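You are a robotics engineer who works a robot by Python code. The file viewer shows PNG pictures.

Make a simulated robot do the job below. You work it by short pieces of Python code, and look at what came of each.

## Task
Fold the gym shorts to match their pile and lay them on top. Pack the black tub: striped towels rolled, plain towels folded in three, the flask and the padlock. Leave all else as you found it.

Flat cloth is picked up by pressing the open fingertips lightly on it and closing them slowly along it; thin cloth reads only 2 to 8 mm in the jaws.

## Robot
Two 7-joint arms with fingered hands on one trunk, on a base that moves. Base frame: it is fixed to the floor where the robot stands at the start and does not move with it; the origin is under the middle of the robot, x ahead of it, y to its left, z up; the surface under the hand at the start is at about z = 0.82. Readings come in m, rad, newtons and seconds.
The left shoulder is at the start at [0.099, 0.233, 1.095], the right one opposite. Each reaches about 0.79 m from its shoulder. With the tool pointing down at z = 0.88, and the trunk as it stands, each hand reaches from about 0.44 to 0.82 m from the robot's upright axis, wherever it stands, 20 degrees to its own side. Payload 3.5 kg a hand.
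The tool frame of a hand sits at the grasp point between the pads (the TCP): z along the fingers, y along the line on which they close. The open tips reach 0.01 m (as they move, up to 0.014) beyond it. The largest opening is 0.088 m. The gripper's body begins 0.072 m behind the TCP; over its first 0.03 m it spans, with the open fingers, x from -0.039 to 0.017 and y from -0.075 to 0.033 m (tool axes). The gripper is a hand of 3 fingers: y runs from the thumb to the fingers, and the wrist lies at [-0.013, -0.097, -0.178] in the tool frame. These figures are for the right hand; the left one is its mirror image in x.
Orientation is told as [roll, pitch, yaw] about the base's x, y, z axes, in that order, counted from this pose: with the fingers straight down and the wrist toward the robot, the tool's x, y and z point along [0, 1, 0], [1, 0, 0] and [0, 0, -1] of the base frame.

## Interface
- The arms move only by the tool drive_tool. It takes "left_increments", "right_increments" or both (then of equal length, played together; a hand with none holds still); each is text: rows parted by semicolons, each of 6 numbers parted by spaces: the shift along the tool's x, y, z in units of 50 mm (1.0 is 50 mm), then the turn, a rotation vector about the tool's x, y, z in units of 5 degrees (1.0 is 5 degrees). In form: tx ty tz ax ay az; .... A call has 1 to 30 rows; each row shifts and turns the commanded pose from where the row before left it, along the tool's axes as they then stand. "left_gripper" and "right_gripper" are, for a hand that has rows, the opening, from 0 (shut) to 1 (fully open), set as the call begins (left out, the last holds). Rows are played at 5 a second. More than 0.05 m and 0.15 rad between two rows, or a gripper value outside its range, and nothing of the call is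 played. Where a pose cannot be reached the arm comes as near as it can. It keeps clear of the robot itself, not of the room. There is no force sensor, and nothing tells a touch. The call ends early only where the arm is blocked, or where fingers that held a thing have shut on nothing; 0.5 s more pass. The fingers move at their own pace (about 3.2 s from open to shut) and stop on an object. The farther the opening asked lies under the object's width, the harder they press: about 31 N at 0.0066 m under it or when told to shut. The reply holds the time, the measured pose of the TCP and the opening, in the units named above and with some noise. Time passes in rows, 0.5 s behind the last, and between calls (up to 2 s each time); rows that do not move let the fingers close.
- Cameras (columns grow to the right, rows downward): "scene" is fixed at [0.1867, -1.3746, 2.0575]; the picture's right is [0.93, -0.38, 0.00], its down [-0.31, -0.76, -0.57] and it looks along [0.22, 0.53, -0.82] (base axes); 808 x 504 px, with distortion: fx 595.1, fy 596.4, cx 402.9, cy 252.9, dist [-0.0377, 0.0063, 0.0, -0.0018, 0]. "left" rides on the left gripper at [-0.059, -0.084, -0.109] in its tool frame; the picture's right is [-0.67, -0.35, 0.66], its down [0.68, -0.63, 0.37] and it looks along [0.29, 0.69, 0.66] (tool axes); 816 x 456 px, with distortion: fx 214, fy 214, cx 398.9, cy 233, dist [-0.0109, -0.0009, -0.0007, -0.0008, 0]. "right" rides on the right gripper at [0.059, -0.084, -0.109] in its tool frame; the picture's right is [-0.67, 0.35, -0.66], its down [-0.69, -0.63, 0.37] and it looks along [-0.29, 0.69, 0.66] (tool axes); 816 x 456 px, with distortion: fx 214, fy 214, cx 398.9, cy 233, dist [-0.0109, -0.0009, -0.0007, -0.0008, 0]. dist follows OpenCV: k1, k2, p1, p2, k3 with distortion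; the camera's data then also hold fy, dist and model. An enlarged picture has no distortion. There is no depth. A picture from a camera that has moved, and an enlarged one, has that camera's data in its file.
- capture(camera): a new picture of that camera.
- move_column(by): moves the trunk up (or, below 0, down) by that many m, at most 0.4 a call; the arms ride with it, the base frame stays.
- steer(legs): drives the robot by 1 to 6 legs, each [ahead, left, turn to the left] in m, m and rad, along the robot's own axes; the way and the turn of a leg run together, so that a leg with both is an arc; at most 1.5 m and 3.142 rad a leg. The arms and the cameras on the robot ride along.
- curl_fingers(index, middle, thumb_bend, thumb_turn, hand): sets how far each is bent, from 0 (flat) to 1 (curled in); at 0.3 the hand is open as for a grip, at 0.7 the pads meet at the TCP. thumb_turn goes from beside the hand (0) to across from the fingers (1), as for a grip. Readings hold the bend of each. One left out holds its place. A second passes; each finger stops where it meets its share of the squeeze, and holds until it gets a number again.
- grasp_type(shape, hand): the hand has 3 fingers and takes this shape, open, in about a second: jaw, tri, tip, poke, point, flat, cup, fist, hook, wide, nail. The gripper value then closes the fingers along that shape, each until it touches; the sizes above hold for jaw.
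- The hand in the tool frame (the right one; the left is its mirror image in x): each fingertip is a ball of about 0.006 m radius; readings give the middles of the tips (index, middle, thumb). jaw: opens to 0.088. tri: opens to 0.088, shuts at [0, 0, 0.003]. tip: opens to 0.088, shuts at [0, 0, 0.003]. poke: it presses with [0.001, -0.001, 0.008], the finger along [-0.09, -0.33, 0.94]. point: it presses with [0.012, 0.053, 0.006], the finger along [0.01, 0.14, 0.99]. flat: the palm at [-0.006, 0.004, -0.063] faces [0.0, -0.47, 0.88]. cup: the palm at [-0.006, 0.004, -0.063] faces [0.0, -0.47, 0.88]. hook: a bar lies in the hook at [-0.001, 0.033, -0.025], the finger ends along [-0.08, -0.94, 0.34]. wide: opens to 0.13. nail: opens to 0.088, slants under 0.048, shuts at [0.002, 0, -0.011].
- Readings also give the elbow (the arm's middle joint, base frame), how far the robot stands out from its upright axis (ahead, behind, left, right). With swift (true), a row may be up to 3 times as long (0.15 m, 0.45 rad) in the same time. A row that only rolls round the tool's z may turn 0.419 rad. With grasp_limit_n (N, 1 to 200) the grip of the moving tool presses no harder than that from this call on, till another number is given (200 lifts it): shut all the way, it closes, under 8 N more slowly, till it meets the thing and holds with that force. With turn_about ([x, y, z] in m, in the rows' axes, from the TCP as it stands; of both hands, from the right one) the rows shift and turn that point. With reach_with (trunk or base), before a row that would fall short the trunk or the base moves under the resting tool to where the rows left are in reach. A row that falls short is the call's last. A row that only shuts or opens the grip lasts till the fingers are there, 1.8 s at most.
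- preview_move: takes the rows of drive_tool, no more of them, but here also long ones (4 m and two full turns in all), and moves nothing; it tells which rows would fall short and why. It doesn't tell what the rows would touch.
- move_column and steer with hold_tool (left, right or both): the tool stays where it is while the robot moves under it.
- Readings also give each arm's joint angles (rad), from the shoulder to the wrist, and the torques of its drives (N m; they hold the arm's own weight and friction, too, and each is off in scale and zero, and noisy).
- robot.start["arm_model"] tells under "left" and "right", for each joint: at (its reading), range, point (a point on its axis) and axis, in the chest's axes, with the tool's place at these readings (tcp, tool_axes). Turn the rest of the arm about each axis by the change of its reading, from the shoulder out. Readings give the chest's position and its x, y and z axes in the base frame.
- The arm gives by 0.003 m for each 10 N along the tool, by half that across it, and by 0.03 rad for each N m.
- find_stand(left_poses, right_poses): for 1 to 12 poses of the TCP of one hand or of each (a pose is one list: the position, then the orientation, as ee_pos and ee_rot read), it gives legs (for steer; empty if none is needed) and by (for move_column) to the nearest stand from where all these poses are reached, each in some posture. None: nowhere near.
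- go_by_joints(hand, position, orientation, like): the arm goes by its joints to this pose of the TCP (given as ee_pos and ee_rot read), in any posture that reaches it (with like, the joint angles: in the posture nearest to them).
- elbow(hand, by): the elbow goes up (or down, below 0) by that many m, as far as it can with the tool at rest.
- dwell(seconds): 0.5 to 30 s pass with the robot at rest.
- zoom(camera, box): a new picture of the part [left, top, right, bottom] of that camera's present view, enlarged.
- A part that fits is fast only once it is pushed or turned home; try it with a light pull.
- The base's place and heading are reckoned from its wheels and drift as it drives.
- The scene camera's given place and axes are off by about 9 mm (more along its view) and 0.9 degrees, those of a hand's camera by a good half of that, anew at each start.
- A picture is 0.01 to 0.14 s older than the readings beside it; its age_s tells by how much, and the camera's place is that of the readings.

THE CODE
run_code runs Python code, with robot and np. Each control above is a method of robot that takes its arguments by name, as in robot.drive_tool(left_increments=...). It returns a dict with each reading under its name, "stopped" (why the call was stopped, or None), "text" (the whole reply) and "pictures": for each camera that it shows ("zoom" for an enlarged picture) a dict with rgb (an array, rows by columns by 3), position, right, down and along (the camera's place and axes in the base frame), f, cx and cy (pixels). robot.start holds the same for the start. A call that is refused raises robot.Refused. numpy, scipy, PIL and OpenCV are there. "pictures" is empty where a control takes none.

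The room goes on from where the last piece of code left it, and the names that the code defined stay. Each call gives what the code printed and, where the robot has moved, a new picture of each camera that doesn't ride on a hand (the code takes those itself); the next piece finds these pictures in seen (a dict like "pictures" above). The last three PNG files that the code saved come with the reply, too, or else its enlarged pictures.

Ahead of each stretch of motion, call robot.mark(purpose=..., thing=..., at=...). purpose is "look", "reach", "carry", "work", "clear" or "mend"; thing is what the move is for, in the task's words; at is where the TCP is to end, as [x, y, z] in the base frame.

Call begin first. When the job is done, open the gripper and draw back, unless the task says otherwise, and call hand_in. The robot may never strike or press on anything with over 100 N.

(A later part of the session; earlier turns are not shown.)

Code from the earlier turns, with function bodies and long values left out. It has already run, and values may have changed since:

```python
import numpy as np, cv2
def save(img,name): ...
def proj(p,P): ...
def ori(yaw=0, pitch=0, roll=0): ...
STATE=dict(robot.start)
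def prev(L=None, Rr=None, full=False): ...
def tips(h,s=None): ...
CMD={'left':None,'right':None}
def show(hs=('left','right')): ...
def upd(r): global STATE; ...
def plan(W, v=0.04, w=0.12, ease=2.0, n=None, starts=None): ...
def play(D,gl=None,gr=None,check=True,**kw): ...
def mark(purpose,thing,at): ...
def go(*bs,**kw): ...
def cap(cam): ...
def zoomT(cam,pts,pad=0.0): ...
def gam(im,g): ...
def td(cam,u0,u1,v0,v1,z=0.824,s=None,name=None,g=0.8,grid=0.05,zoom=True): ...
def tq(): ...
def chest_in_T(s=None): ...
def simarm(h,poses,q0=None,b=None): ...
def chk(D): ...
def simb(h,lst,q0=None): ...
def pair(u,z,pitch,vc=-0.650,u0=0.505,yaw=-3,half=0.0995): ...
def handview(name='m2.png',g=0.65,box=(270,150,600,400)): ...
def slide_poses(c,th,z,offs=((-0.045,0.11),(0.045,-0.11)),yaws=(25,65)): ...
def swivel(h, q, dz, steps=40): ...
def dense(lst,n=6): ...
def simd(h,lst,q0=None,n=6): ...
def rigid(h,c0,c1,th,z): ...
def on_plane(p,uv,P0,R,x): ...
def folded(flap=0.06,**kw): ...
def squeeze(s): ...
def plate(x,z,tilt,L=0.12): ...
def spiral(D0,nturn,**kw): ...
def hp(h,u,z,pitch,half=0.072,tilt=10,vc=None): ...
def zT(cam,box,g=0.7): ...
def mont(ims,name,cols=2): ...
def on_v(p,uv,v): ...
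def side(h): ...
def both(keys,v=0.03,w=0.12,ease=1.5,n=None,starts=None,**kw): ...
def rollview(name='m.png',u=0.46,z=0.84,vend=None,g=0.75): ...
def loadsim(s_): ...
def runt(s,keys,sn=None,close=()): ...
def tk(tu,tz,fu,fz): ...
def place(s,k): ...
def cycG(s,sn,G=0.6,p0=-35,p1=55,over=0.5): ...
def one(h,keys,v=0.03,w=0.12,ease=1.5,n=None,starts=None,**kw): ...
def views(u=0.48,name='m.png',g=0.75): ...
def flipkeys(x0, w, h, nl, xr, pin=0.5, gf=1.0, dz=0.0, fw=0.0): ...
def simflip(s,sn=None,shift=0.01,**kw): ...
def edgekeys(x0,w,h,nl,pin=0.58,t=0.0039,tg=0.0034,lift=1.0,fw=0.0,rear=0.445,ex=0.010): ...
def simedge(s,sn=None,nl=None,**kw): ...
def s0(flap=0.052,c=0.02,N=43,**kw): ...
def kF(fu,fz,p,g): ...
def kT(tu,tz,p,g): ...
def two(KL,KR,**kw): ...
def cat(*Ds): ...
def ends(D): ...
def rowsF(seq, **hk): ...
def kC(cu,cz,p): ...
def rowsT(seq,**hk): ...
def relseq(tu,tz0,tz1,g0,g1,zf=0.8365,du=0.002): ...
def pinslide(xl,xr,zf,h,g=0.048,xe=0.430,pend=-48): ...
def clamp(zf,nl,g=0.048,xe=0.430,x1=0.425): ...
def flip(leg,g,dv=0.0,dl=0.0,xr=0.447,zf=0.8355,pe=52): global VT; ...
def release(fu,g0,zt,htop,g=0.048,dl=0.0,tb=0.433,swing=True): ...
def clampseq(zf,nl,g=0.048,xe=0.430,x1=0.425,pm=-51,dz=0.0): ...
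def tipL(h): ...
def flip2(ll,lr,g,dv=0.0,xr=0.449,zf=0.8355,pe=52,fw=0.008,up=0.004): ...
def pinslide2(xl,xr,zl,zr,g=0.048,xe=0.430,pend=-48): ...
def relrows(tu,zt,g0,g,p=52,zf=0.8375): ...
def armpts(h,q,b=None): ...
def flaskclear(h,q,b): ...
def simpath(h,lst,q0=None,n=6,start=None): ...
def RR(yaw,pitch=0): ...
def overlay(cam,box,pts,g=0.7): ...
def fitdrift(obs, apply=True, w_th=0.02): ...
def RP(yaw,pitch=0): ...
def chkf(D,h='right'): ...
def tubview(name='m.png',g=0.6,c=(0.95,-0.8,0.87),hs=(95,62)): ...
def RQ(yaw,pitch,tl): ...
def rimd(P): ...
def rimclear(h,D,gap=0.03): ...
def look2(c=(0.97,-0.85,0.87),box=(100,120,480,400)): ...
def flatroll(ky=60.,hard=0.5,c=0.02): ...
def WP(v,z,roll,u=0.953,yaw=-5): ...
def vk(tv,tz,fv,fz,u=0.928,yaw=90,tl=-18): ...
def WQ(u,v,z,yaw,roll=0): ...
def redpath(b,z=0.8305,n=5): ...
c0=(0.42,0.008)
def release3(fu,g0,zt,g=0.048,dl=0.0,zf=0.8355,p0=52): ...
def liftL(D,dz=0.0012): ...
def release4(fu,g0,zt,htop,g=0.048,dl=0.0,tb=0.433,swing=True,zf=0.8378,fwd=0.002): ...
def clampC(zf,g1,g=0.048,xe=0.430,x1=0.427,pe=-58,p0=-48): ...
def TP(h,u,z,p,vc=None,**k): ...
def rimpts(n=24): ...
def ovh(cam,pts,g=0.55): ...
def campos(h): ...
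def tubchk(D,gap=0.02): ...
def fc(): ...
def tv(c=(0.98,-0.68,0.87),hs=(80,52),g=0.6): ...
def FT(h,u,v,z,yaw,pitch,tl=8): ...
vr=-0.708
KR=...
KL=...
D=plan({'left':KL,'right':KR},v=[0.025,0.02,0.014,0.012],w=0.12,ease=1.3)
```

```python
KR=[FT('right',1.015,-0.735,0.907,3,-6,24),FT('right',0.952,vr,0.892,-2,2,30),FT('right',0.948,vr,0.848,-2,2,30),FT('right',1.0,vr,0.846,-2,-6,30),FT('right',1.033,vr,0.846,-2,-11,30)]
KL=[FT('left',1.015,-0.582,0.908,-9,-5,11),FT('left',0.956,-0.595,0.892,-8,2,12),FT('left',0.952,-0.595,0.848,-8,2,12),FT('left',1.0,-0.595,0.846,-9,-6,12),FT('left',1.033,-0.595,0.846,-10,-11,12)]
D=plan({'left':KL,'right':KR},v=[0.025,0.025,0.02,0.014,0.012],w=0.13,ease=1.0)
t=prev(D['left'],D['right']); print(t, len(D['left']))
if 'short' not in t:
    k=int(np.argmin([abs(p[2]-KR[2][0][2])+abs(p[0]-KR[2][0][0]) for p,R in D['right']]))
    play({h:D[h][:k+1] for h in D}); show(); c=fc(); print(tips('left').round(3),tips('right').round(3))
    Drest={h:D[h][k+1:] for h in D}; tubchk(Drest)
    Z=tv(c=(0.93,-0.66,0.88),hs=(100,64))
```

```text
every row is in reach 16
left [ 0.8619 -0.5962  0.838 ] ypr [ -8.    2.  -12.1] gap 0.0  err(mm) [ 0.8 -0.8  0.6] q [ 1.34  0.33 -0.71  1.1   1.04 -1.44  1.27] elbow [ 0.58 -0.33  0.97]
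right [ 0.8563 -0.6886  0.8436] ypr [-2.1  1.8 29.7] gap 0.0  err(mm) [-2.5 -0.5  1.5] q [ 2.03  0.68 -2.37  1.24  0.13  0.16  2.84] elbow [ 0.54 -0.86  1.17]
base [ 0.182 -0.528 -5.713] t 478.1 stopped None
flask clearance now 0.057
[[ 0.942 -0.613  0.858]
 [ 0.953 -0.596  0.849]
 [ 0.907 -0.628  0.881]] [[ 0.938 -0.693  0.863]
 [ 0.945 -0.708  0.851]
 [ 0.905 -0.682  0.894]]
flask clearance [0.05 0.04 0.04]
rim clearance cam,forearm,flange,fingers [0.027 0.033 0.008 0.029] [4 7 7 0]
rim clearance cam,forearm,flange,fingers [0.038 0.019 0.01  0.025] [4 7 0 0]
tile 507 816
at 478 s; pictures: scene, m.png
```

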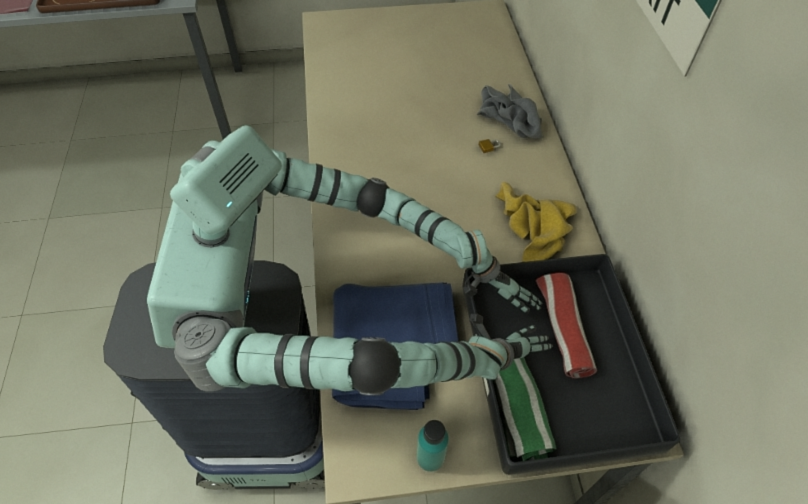

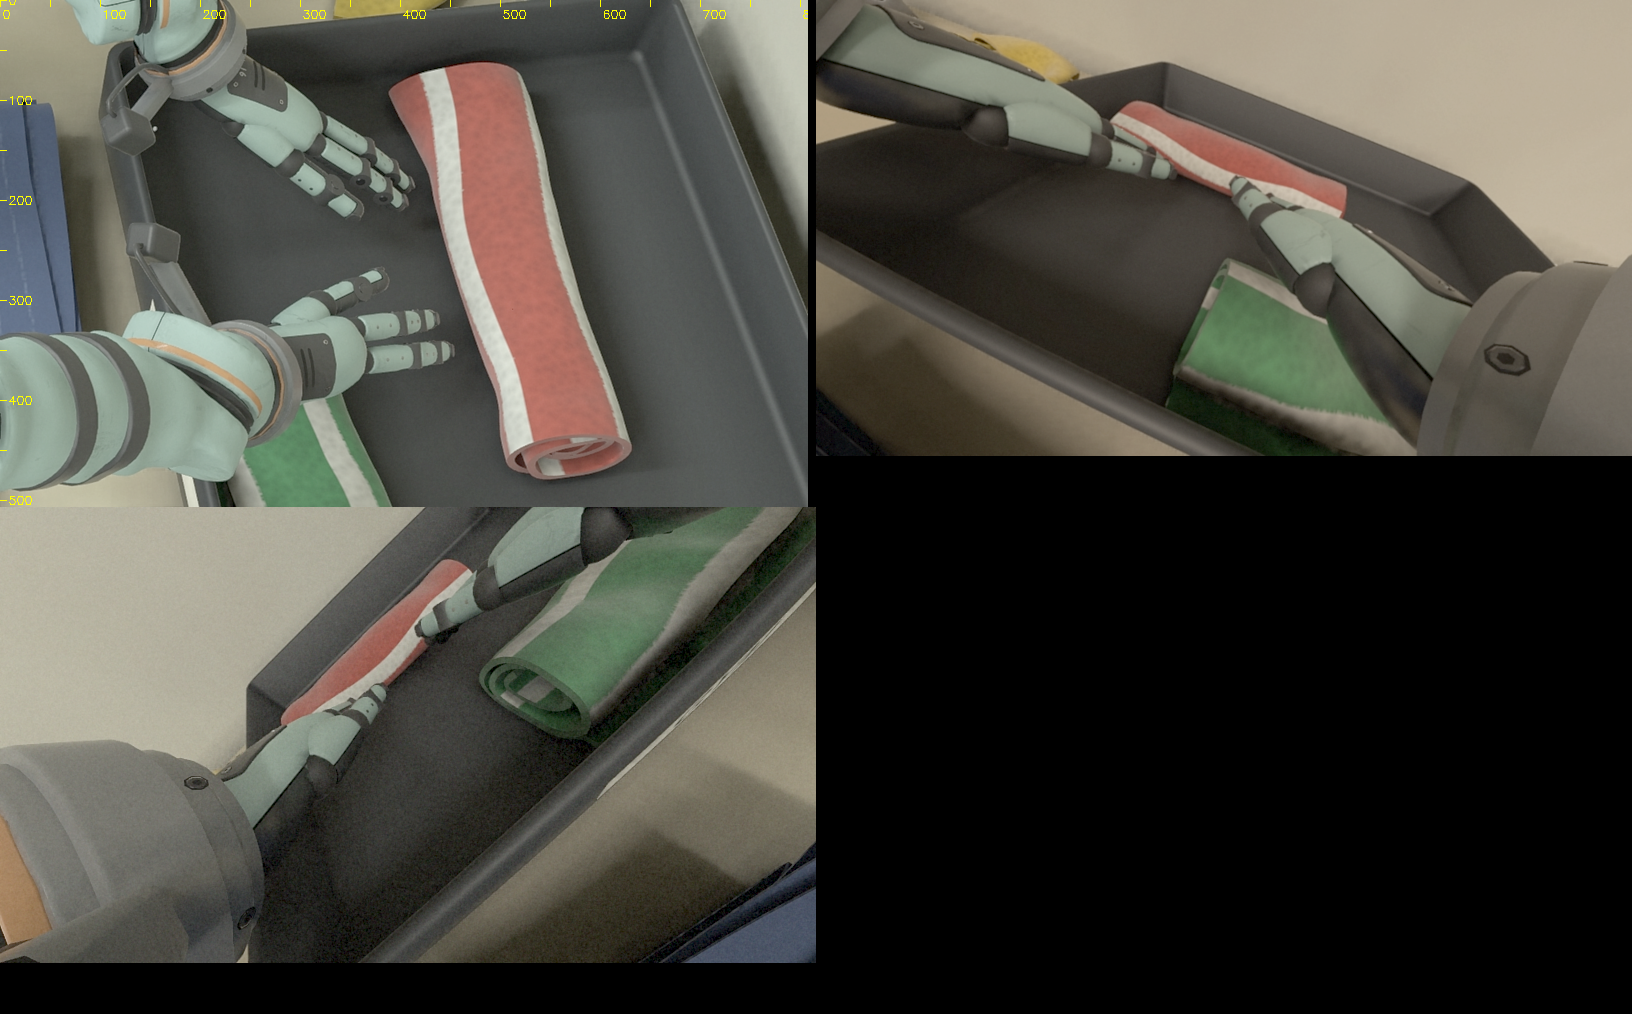

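```python
D=plan({'left':KL[3:],'right':KR[3:]},v=[0.014,0.012],w=0.13,ease=1.0)
play(D); show(); fc(); print(tips('left').round(3),tips('right').round(3))
td('scene',0.78,1.15,-0.98,-0.49,z=0.85,s=1400,g=0.6,name='t0.png')
Z=tv(c=(0.98,-0.66,0.87),hs=(100,64))
```

```text
left [ 0.9466 -0.5932  0.8161] ypr [ -9.8 -11.1 -11.9] gap 0.0  err(mm) [-0.3 -0.1  1. ] q [ 1.44  0.22 -0.75  0.6   0.85 -0.83  0.88] elbow [ 0.58 -0.37  0.99]
right [ 0.9462 -0.6885  0.8211] ypr [ -1.8 -10.8  29.9] gap 0.0  err(mm) [-1.4 -0.2  1.4] q [ 1.72  0.47 -2.12  0.61  0.06  0.3   2.6 ] elbow [ 0.55 -0.82  1.06]
base [ 0.182 -0.528 -5.713] t 481.0 stopped None
flask clearance now 0.038
[[ 1.019 -0.611  0.854]
 [ 1.032 -0.596  0.847]
 [ 0.98  -0.625  0.869]] [[ 1.022 -0.692  0.858]
 [ 1.031 -0.708  0.847]
 [ 0.983 -0.681  0.881]]
tile 507 816
at 481 s; pictures: scene, t0.png, m.png
```

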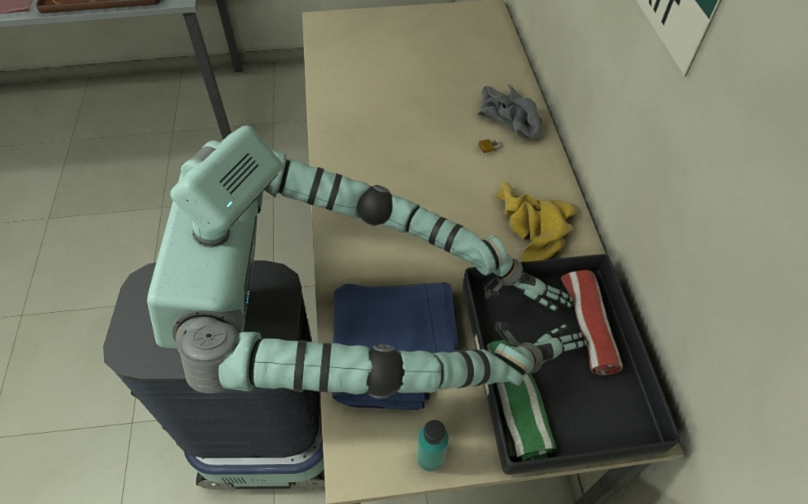

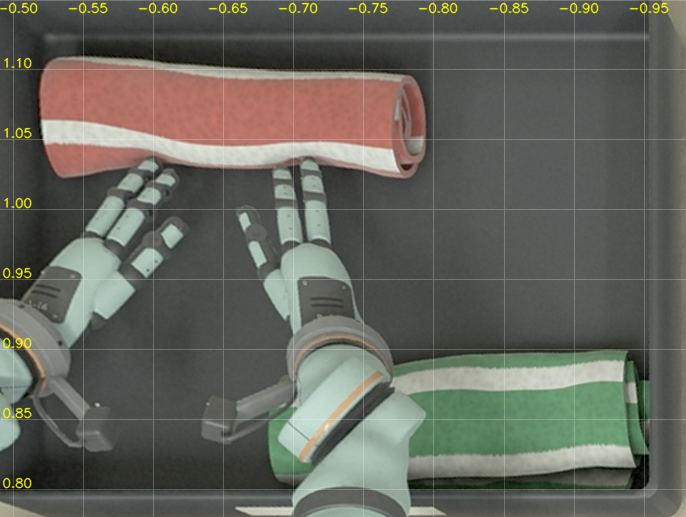

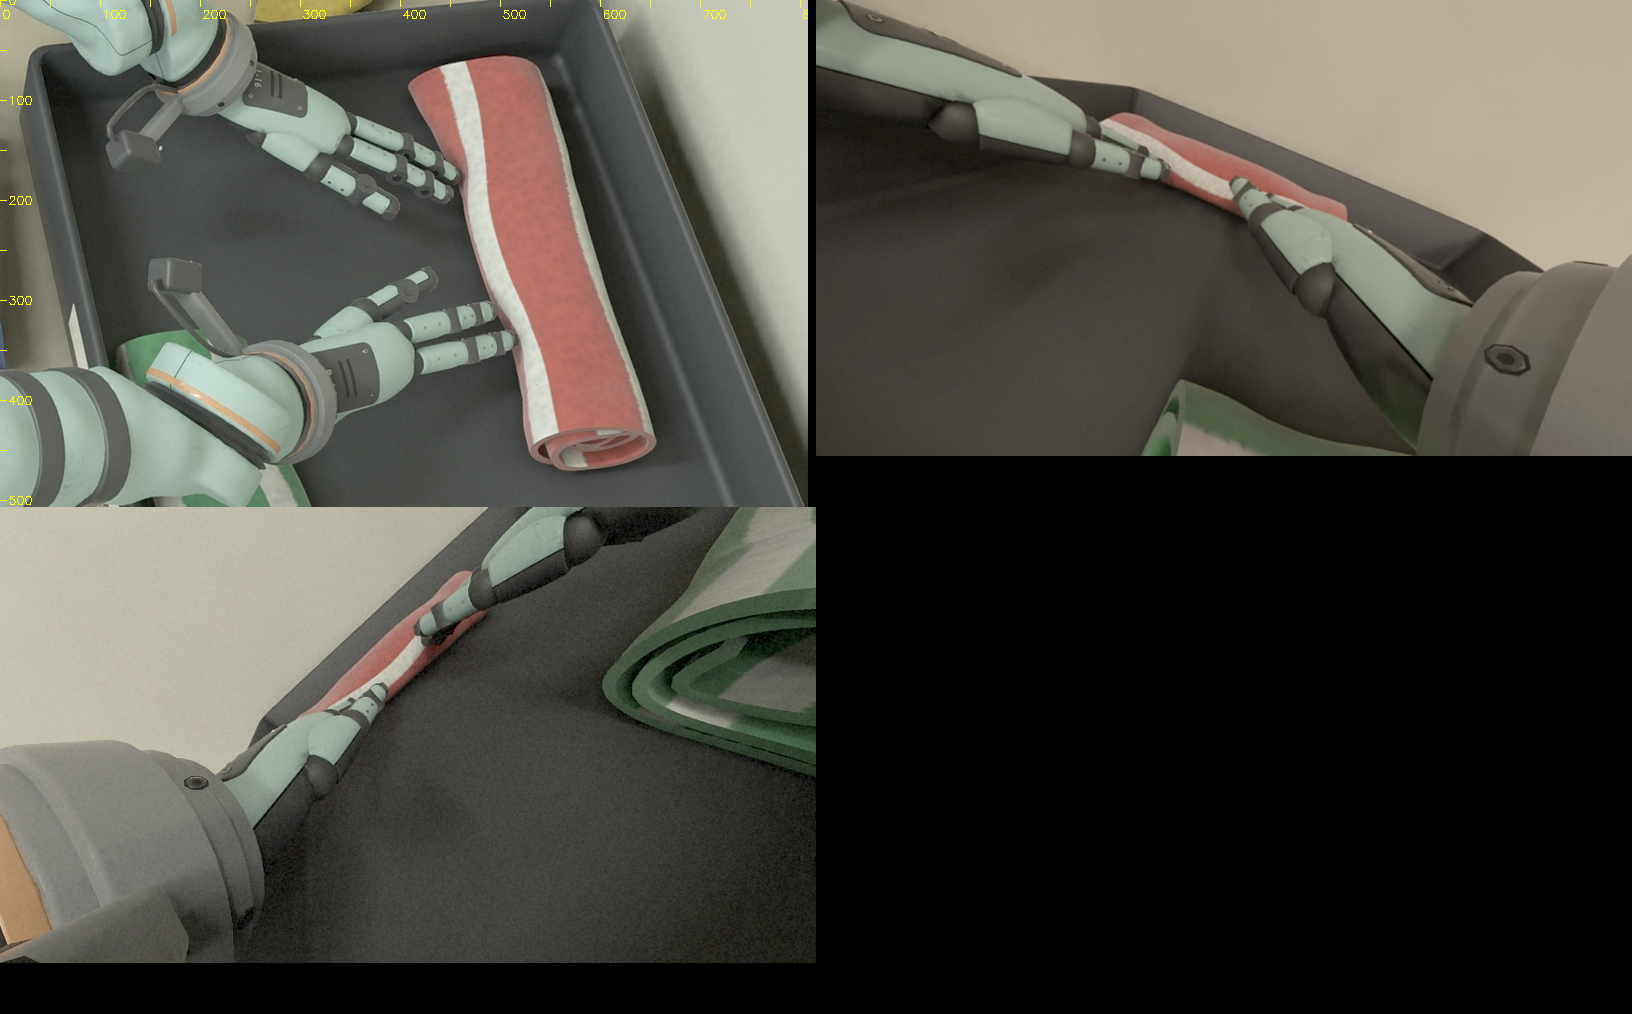

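```python
c0=chest_in_T(); s0_=armpts('right',STATE['right_joint angles'])[1]
upd(robot.move_column(by=-0.04,hold_tool='both')); 
print(c0,chest_in_T(),STATE['trunk travel left (down, up)'],s0_,armpts('right',STATE['right_joint angles'])[1]); show(); fc()
CMD['left']=CMD['right']=None
for ue in (1.07,1.065,1.06,1.055,1.05):
    D=plan({'left':[FT('left',ue-0.003,-0.593,0.846,-11,-12,12)],'right':[FT('right',ue,vr,0.846,-2,-12,30)]},v=0.010,w=0.13,ease=1.0)
    t=prev(D['left'],D['right']); print(ue,t[:150])
    if 'short' not in t: break
tubchk(D)
```

```text
(array([ 0.2216, -0.5337,  1.0836]), array([[ 0.9696,  0.0996,  0.2234],
       [-0.097 ,  0.995 , -0.0226],
       [-0.2245,  0.0003,  0.9745]])) (array([ 0.2404, -0.5357,  1.0376]), array([[ 0.953 ,  0.0996,  0.286 ],
       [-0.0953,  0.995 , -0.029 ],
       [-0.2875,  0.0004,  0.9578]])) [-0.125, 0.329] [ 0.258  -0.7708  1.0933] [ 0.2774 -0.7714  1.0481]
left [ 0.9455 -0.593   0.8183] ypr [ -9.8 -11.1 -11.9] gap 0.0  err(mm) [-1.4  0.1  3.2] q [ 1.47  0.36 -0.74  0.93  0.88 -1.1   1.08] elbow [ 0.61 -0.33  0.94]
right [ 0.9452 -0.6882  0.8223] ypr [ -1.7 -11.3  29.8] gap 0.0  err(mm) [-2.4  0.1  2.6] q [ 1.97  0.65 -2.2   0.97  0.19  0.13  2.62] elbow [ 0.57 -0.85  1.08]
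base [ 0.182 -0.528 -5.713] t 482.4 stopped None
flask clearance now 0.025
1.07 every row is in reach
flask clearance [0.03 0.03]
rim clearance cam,forearm,flange,fingers [0.035 0.028 0.003 0.046] [0 5 5 5]
rim clearance cam,forearm,flange,fingers [0.043 0.022 0.027 0.105] [0 0 0 0]
at 482 s; pictures: scene
```

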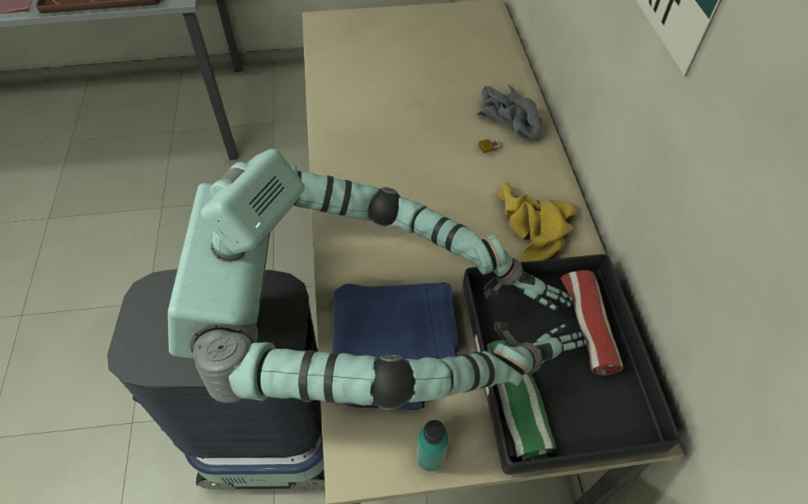

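```python
D=plan({'left':[FT('left',1.064,-0.600,0.847,-9,-10,11)],'right':[FT('right',1.070,vr,0.847,-2,-11,30)]},v=0.010,w=0.13,ease=1.0)
tubchk(D); play(D); show(); fc()
td('scene',0.78,1.15,-0.98,-0.49,z=0.85,s=1400,g=0.6,name='t0.png')
Z=tv(c=(1.0,-0.66,0.87),hs=(100,64))
```

```text
flask clearance [0.03 0.04]
rim clearance cam,forearm,flange,fingers [0.036 0.032 0.01  0.051] [0 0 0 0]
rim clearance cam,forearm,flange,fingers [0.044 0.022 0.027 0.106] [0 0 0 0]
left [ 0.9803 -0.6008  0.815 ] ypr [ -9.1  -9.7 -11.1] gap 0.0  err(mm) [ 2.9 -1.5 -2.3] q [ 1.68  0.18 -0.72  0.36  0.97 -0.86  0.76] elbow [ 0.6  -0.41  0.99]
right [ 0.9885 -0.688   0.8189] ypr [ -2.  -10.8  29.9] gap 0.0  err(mm) [ 4.   0.2 -1.8] q [ 1.78  0.33 -2.32  0.21  0.06  0.6   2.68] elbow [ 0.57 -0.78  1.  ]
base [ 0.182 -0.528 -5.713] t 484.0 stopped None
flask clearance now 0.059
tile 507 816
at 484 s; pictures: scene, t0.png, m.png
```

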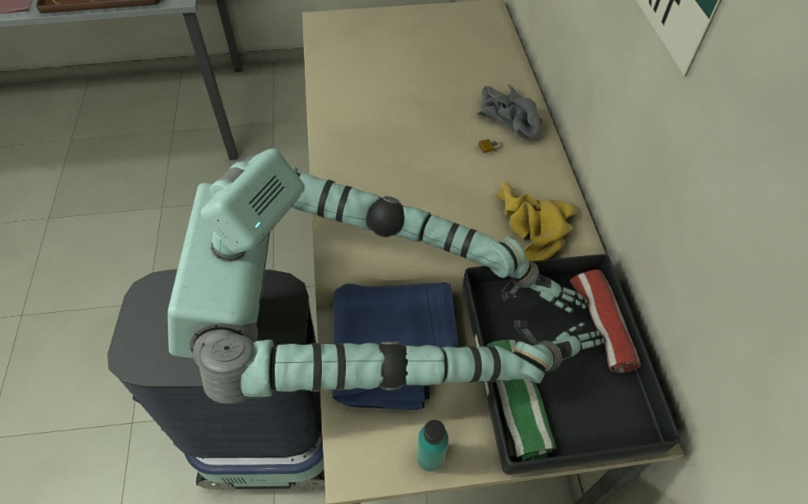

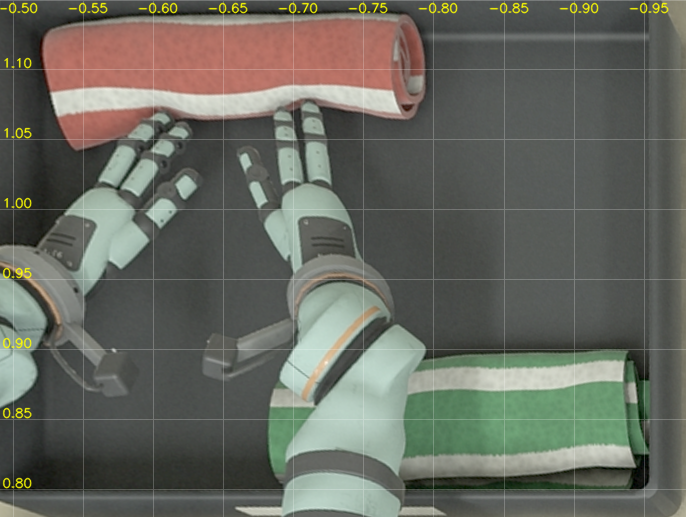

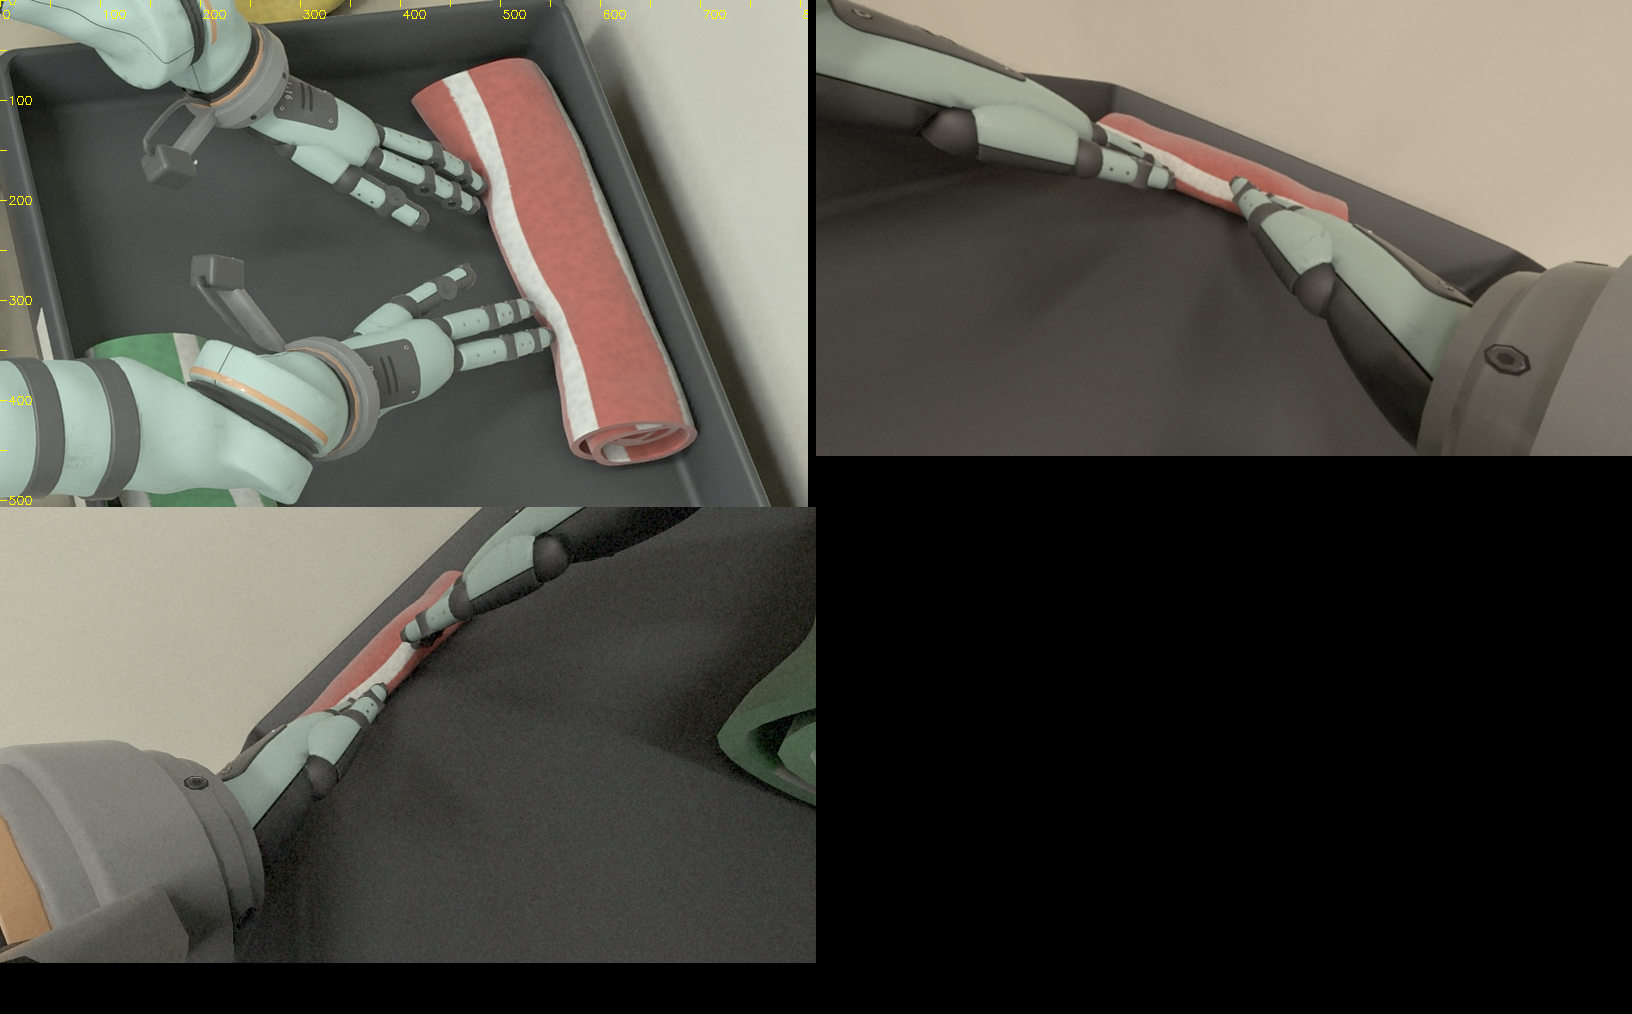

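```python
p=cap('scene'); c=proj(p,[1.03,-0.33,0.84])[0]; print(c)
ZY,a=zT('scene',[int(c[0]-66),int(c[1]-44),int(c[0]+68),int(c[1]+40)],0.7)
c=proj(p,[1.04,0.10,0.84])[0]
ZG,b=zT('scene',[int(c[0]-54),int(c[1]-35),int(c[0]+54),int(c[1]+33)],0.7)
mont([a,b],'m.png')
td('scene',0.88,1.19,-0.52,0.28,z=0.835,s=1700,g=0.7,name='t0.png')
```

```text
[541.0281 215.5349]
tile 507 816
at 484 s; pictures: m.png, t0.png
```

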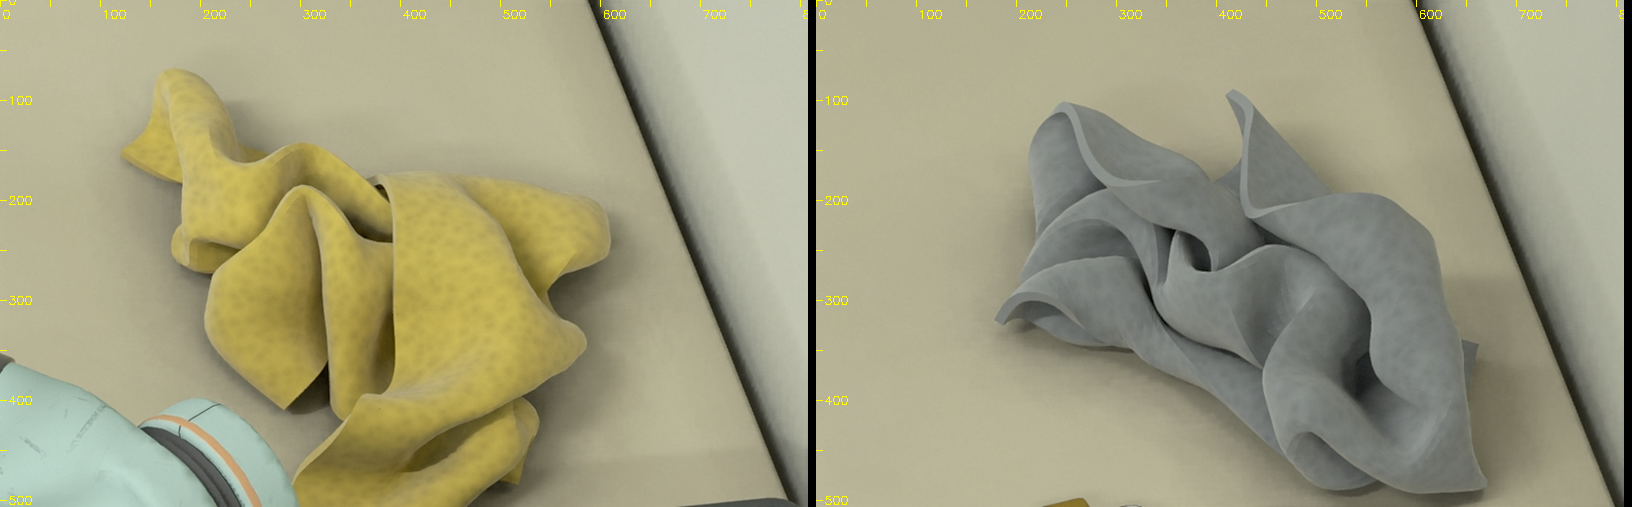

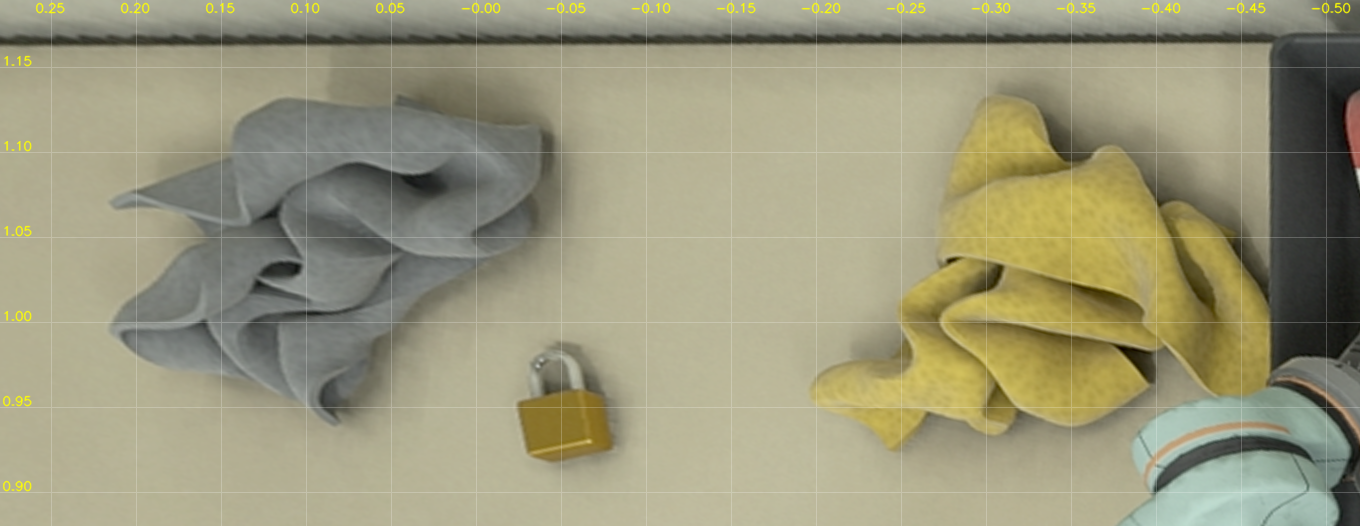

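```python
mark('clear','red striped towel',(0.92,-0.65,1.0))
for tl,yw in ((14,-5),(20,-8),(10,0)):
    KR=[FT('right',1.055,vr,0.865,-2,-11,30),FT('right',1.03,-0.70,0.96,-4,-18,26),(np.array([0.94,-0.70,1.01]),ori(yw,-42,tl))]
    KL=[FT('left',1.048,-0.60,0.865,-9,-10,11),FT('left',1.03,-0.58,0.96,-6,-12,11),(np.array([0.92,-0.52,0.99]),ori(-5,-20,-10))]
    D=plan({'left':KL,'right':KR},v=[0.015,0.035,0.04],w=0.12,ease=1.5)
    t=prev(D['left'],D['right']); print(tl,yw,t[:200])
    o=simarm('right',D['right']); print([e[0][[2,4,5,6]].round(2).tolist() for e in o[::2]],min(flaskclear('right',e[0],None) for e in o))
    if 'short' not in t: break
```

```text
14 -5 every row is in reach
[[-2.27, 0.1, 0.46, 2.66], [-2.27, 0.14, 0.22, 2.7], [-2.38, 0.2, 0.02, 2.81], [-2.42, 0.25, -0.3, 2.86], [-2.44, 0.28, -0.59, 2.88]] 0.03809477125575894
at 484 s; pictures: scene
```

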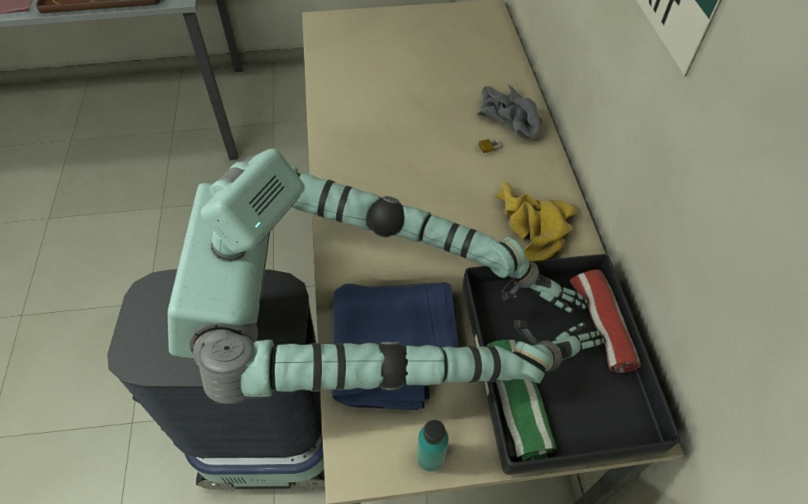

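```python
play(D); show(); fc()
for h in ('left','right'): upd(robot.grasp_type(shape='jaw',hand=h))
show()
td('scene',0.78,1.15,-0.98,-0.49,z=0.85,s=1400,g=0.6,name='t0.png')
PL=cap('left'); c=proj(PL,[1.09,-0.56,0.845])[0]; print(c)
ZL,a=zT('left',[int(max(0,c[0]-110)),int(max(0,c[1]-62)),int(c[0]+110),int(c[1]+62)],0.6)
mont([a,gam(PL['rgb'],0.6),gam(cap('right')['rgb'],0.6)],'m.png')
```

```text
left [ 0.9226 -0.5191  0.9874] ypr [ -5.2 -19.8  -9.8] gap 0.0  err(mm) [ 2.6  0.9 -2.6] q [ 1.52  0.63 -0.6   1.42  1.02 -1.54  1.32] elbow [ 0.61 -0.26  0.99]
right [ 0.9429 -0.7002  1.0085] ypr [ -5.2 -41.6  14.3] gap 0.0  err(mm) [ 2.9 -0.2 -1.5] q [ 2.26  0.87 -2.09  1.46  0.42 -0.68  2.46] elbow [ 0.52 -0.88  1.18]
base [ 0.182 -0.528 -5.713] t 487.2 stopped None
flask clearance now 0.103
left [ 0.9224 -0.5192  0.9876] ypr [ -5.2 -19.8  -9.9] gap 0.0867  err(mm) [ 2.4  0.8 -2.4] q [ 1.52  0.63 -0.6   1.42  1.02 -1.54  1.32] elbow [ 0.61 -0.26  0.99]
right [ 0.9427 -0.7003  1.0086] ypr [ -5.2 -41.6  14.3] gap 0.0812  err(mm) [ 2.7 -0.3 -1.4] q [ 2.26  0.87 -2.09  1.46  0.42 -0.68  2.46] elbow [ 0.52 -0.88  1.18]
base [ 0.182 -0.528 -5.713] t 489.0 stopped None
[449.7925 255.2104]
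tile 456 816
at 489 s; pictures: scene, t0.png, m.png
```

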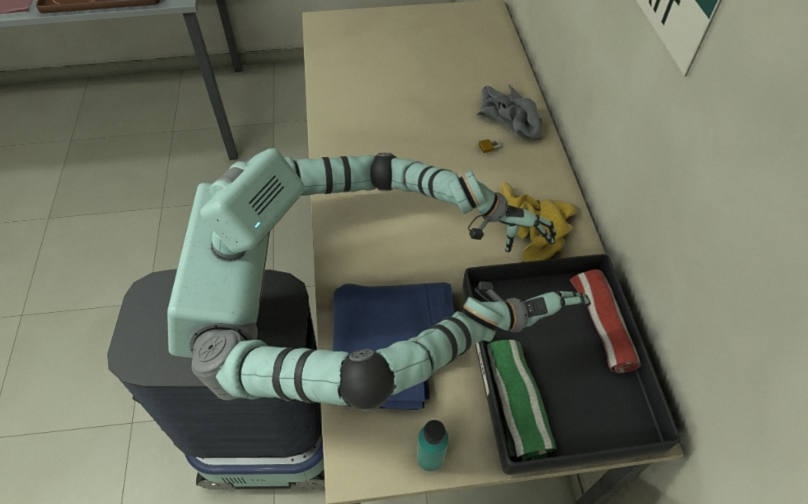

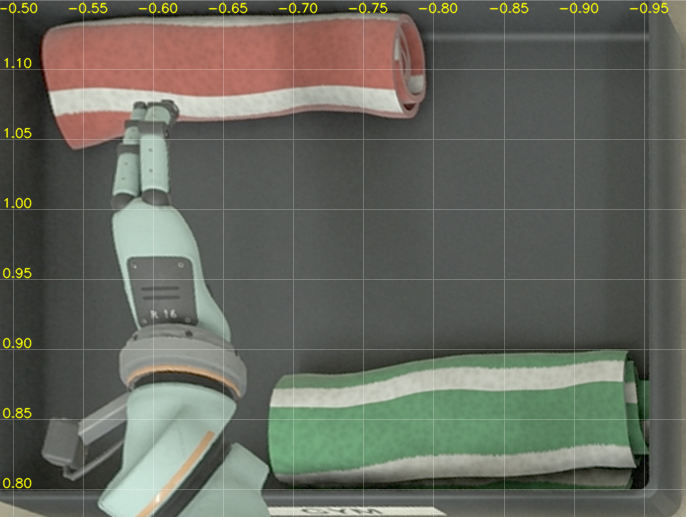

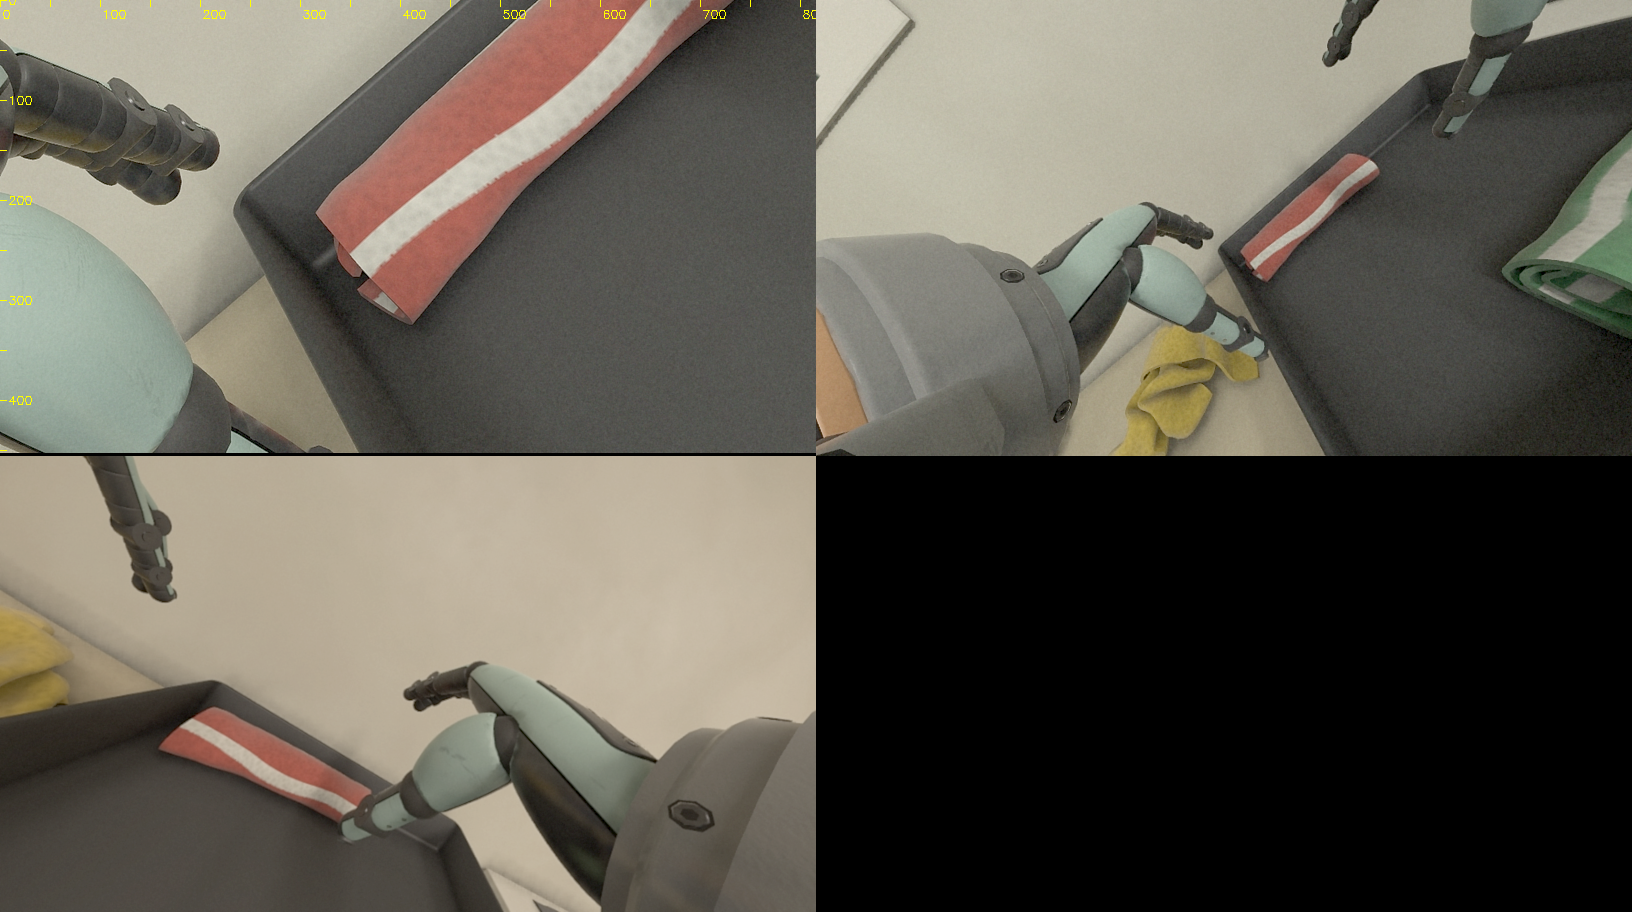

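```python
mark('reach','yellow plain towel',(0.90,-0.32,0.96))
B=(0.15,-0.30,0)
go(B); show()
D=plan({'left':[(np.array([0.88,-0.215,0.97]),ori(-5,-5,-12))],'right':[(np.array([0.90,-0.43,0.98]),ori(5,-8,18))]},v=0.035,w=0.12,ease=1.5)
chk(D)
for e in simarm('right',D['right']): print(e[0].round(2))
```

```text
left [ 0.8848 -0.22    0.9874] ypr [  0.3 -19.8  -9.9] gap 0.0867  q [ 1.52  0.63 -0.6   1.42  1.02 -1.54  1.32] elbow [0.55 0.01 0.99]
right [ 0.9226 -0.3981  1.0081] ypr [  0.2 -41.6  14.3] gap 0.0858  q [ 2.26  0.87 -2.09  1.46  0.42 -0.68  2.46] elbow [ 0.52 -0.62  1.18]
base [ 0.149 -0.307 -0.246] t 491.8 stopped None
left n 7 ikerr 0.000 low elbow [0.56 0.01 0.99] low wrist [ 0.74 -0.18  1.12] low cam [ 0.77 -0.26  1.07] end q [ 1.59  0.59 -0.56  1.17  1.33 -1.62  1.14] end elbow [ 0.56 -0.01  1.01]
right n 7 ikerr 0.000 low elbow [ 0.53 -0.63  1.17] low wrist [ 0.74 -0.46  1.07] low cam [ 0.78 -0.37  1.05] end q [ 2.21  0.88 -1.99  1.12  2.22 -0.63  0.75] end elbow [ 0.53 -0.63  1.17]
every row is in reach
[ 2.27  0.86 -2.12  1.44  0.45 -0.62  2.44]
[ 2.34  0.85 -2.21  1.41  0.58 -0.47  2.34]
[ 2.41  0.8  -2.36  1.36  0.73 -0.28  2.23]
[ 2.48  0.73 -2.54  1.3   1.27 -0.08  1.76]
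[ 2.33  0.86 -2.2   1.24  1.97 -0.36  0.97]
[ 2.24  0.89 -2.03  1.15  2.17 -0.57  0.79]
[ 2.21  0.88 -1.99  1.12  2.22 -0.63  0.75]
at 492 s; pictures: scene
```

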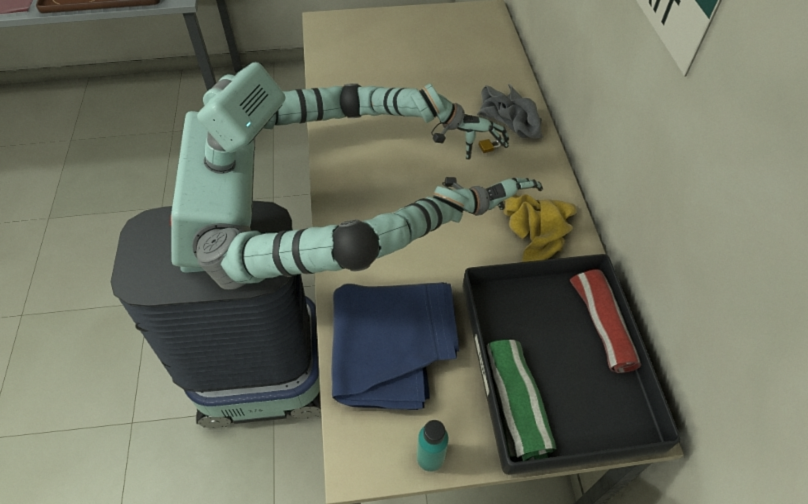

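```python
upd(robot.elbow(hand='right',by=-0.14)); CMD['right']=None; show()
def handzoom(h,P,r=0.17,g=0.7):
    p=cap(h); P=np.array(P,float); c=proj(p,P)[0]
    pts=proj(p,np.array([P+d for d in np.array([[r,0,0],[-r,0,0],[0,r,0],[0,-r,0]])]))
    hw=max(np.abs(pts[:,0]-c[0]).max(),np.abs(pts[:,1]-c[1]).max()*816/456); hw=min(max(hw,68),400); hh=hw*456/816
    cx=np.clip(c[0],hw,816-hw); cy=np.clip(c[1],hh,456-hh)
    return zT(h,[int(cx-hw),int(cy-hh),int(cx+hw),int(cy+hh)],g)
ZL,a=handzoom('left',(1.02,-0.33,0.84),0.13); ZR,b=handzoom('right',(1.02,-0.33,0.84),0.13)
p=cap('scene'); c=proj(p,[1.03,-0.34,0.84])[0]
ZY,c_=zT('scene',[int(c[0]-68),int(c[1]-42),int(c[0]+68),int(c[1]+44)],0.7)
mont([a,b,c_,gam(cap('left')['rgb'],0.7)],'m.png')
```

```text
left [ 0.8847 -0.2202  0.9877] ypr [  0.3 -19.8  -9.9] gap 0.0867  q [ 1.52  0.63 -0.6   1.42  1.02 -1.55  1.33] elbow [0.55 0.01 0.99]
right [ 0.9225 -0.3984  1.008 ] ypr [  0.3 -41.6  14.2] gap 0.0858  q [ 1.64  0.88 -1.06  1.46  0.59 -0.91  1.61] elbow [ 0.54 -0.66  1.04]
base [ 0.149 -0.307 -0.258] t 493.4 stopped None
tile 507 816
at 493 s; pictures: scene, m.png
```

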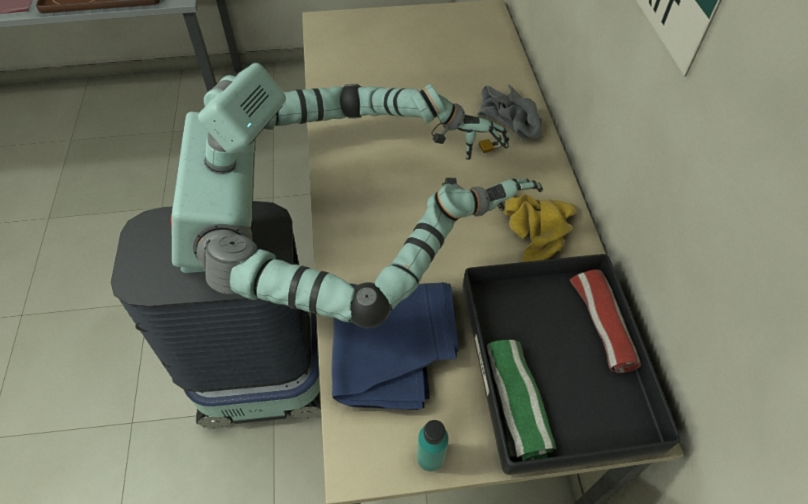

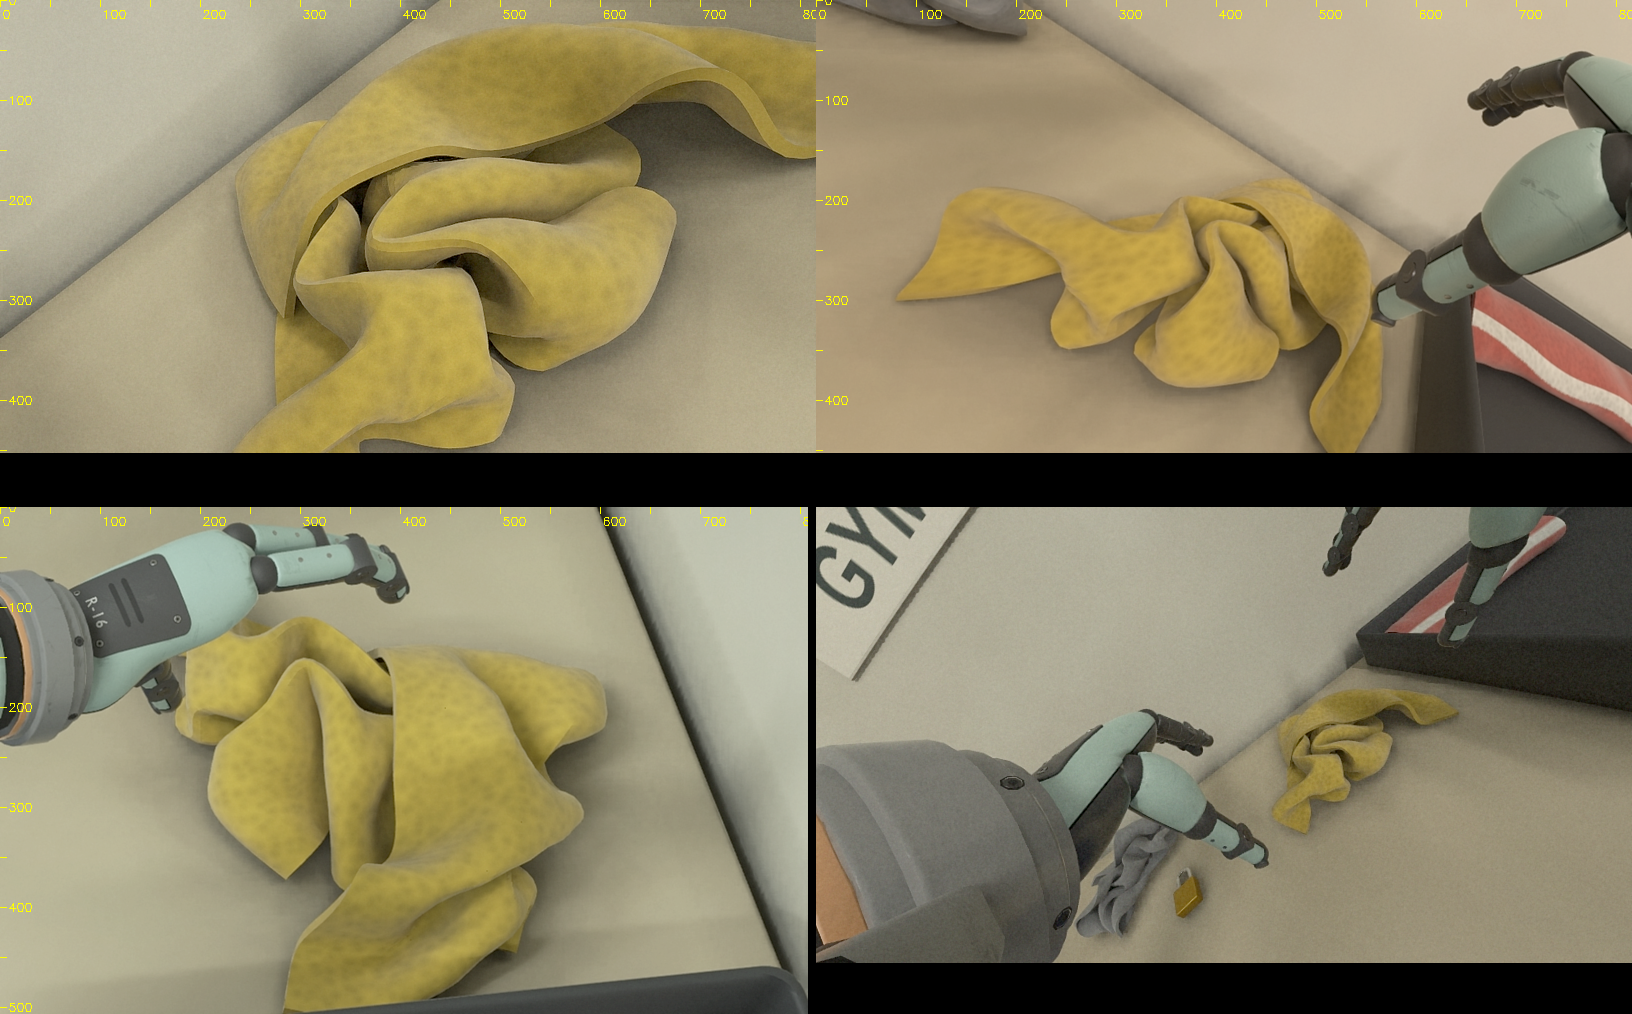

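```python
Z1,a=zT('left',[435,190,571,266],0.7)
Z2,b=zT('left',[535,165,671,241],0.7)
Z3,c_=zT('left',[420,262,556,338],0.7)
PR=cap('right'); c=proj(PR,[1.0,-0.33,0.85])[0]; print(c)
Z4,d=zT('right',[int(c[0]-70),int(c[1]-42),int(c[0]+70),int(c[1]+36)],0.7)
mont([a,b,c_,d],'m.png')
save(gam(PR['rgb'],0.7),'r.png') if False else None
```

```text
[248.2183 345.4268]
tile 453 816
at 493 s; pictures: m.png
```

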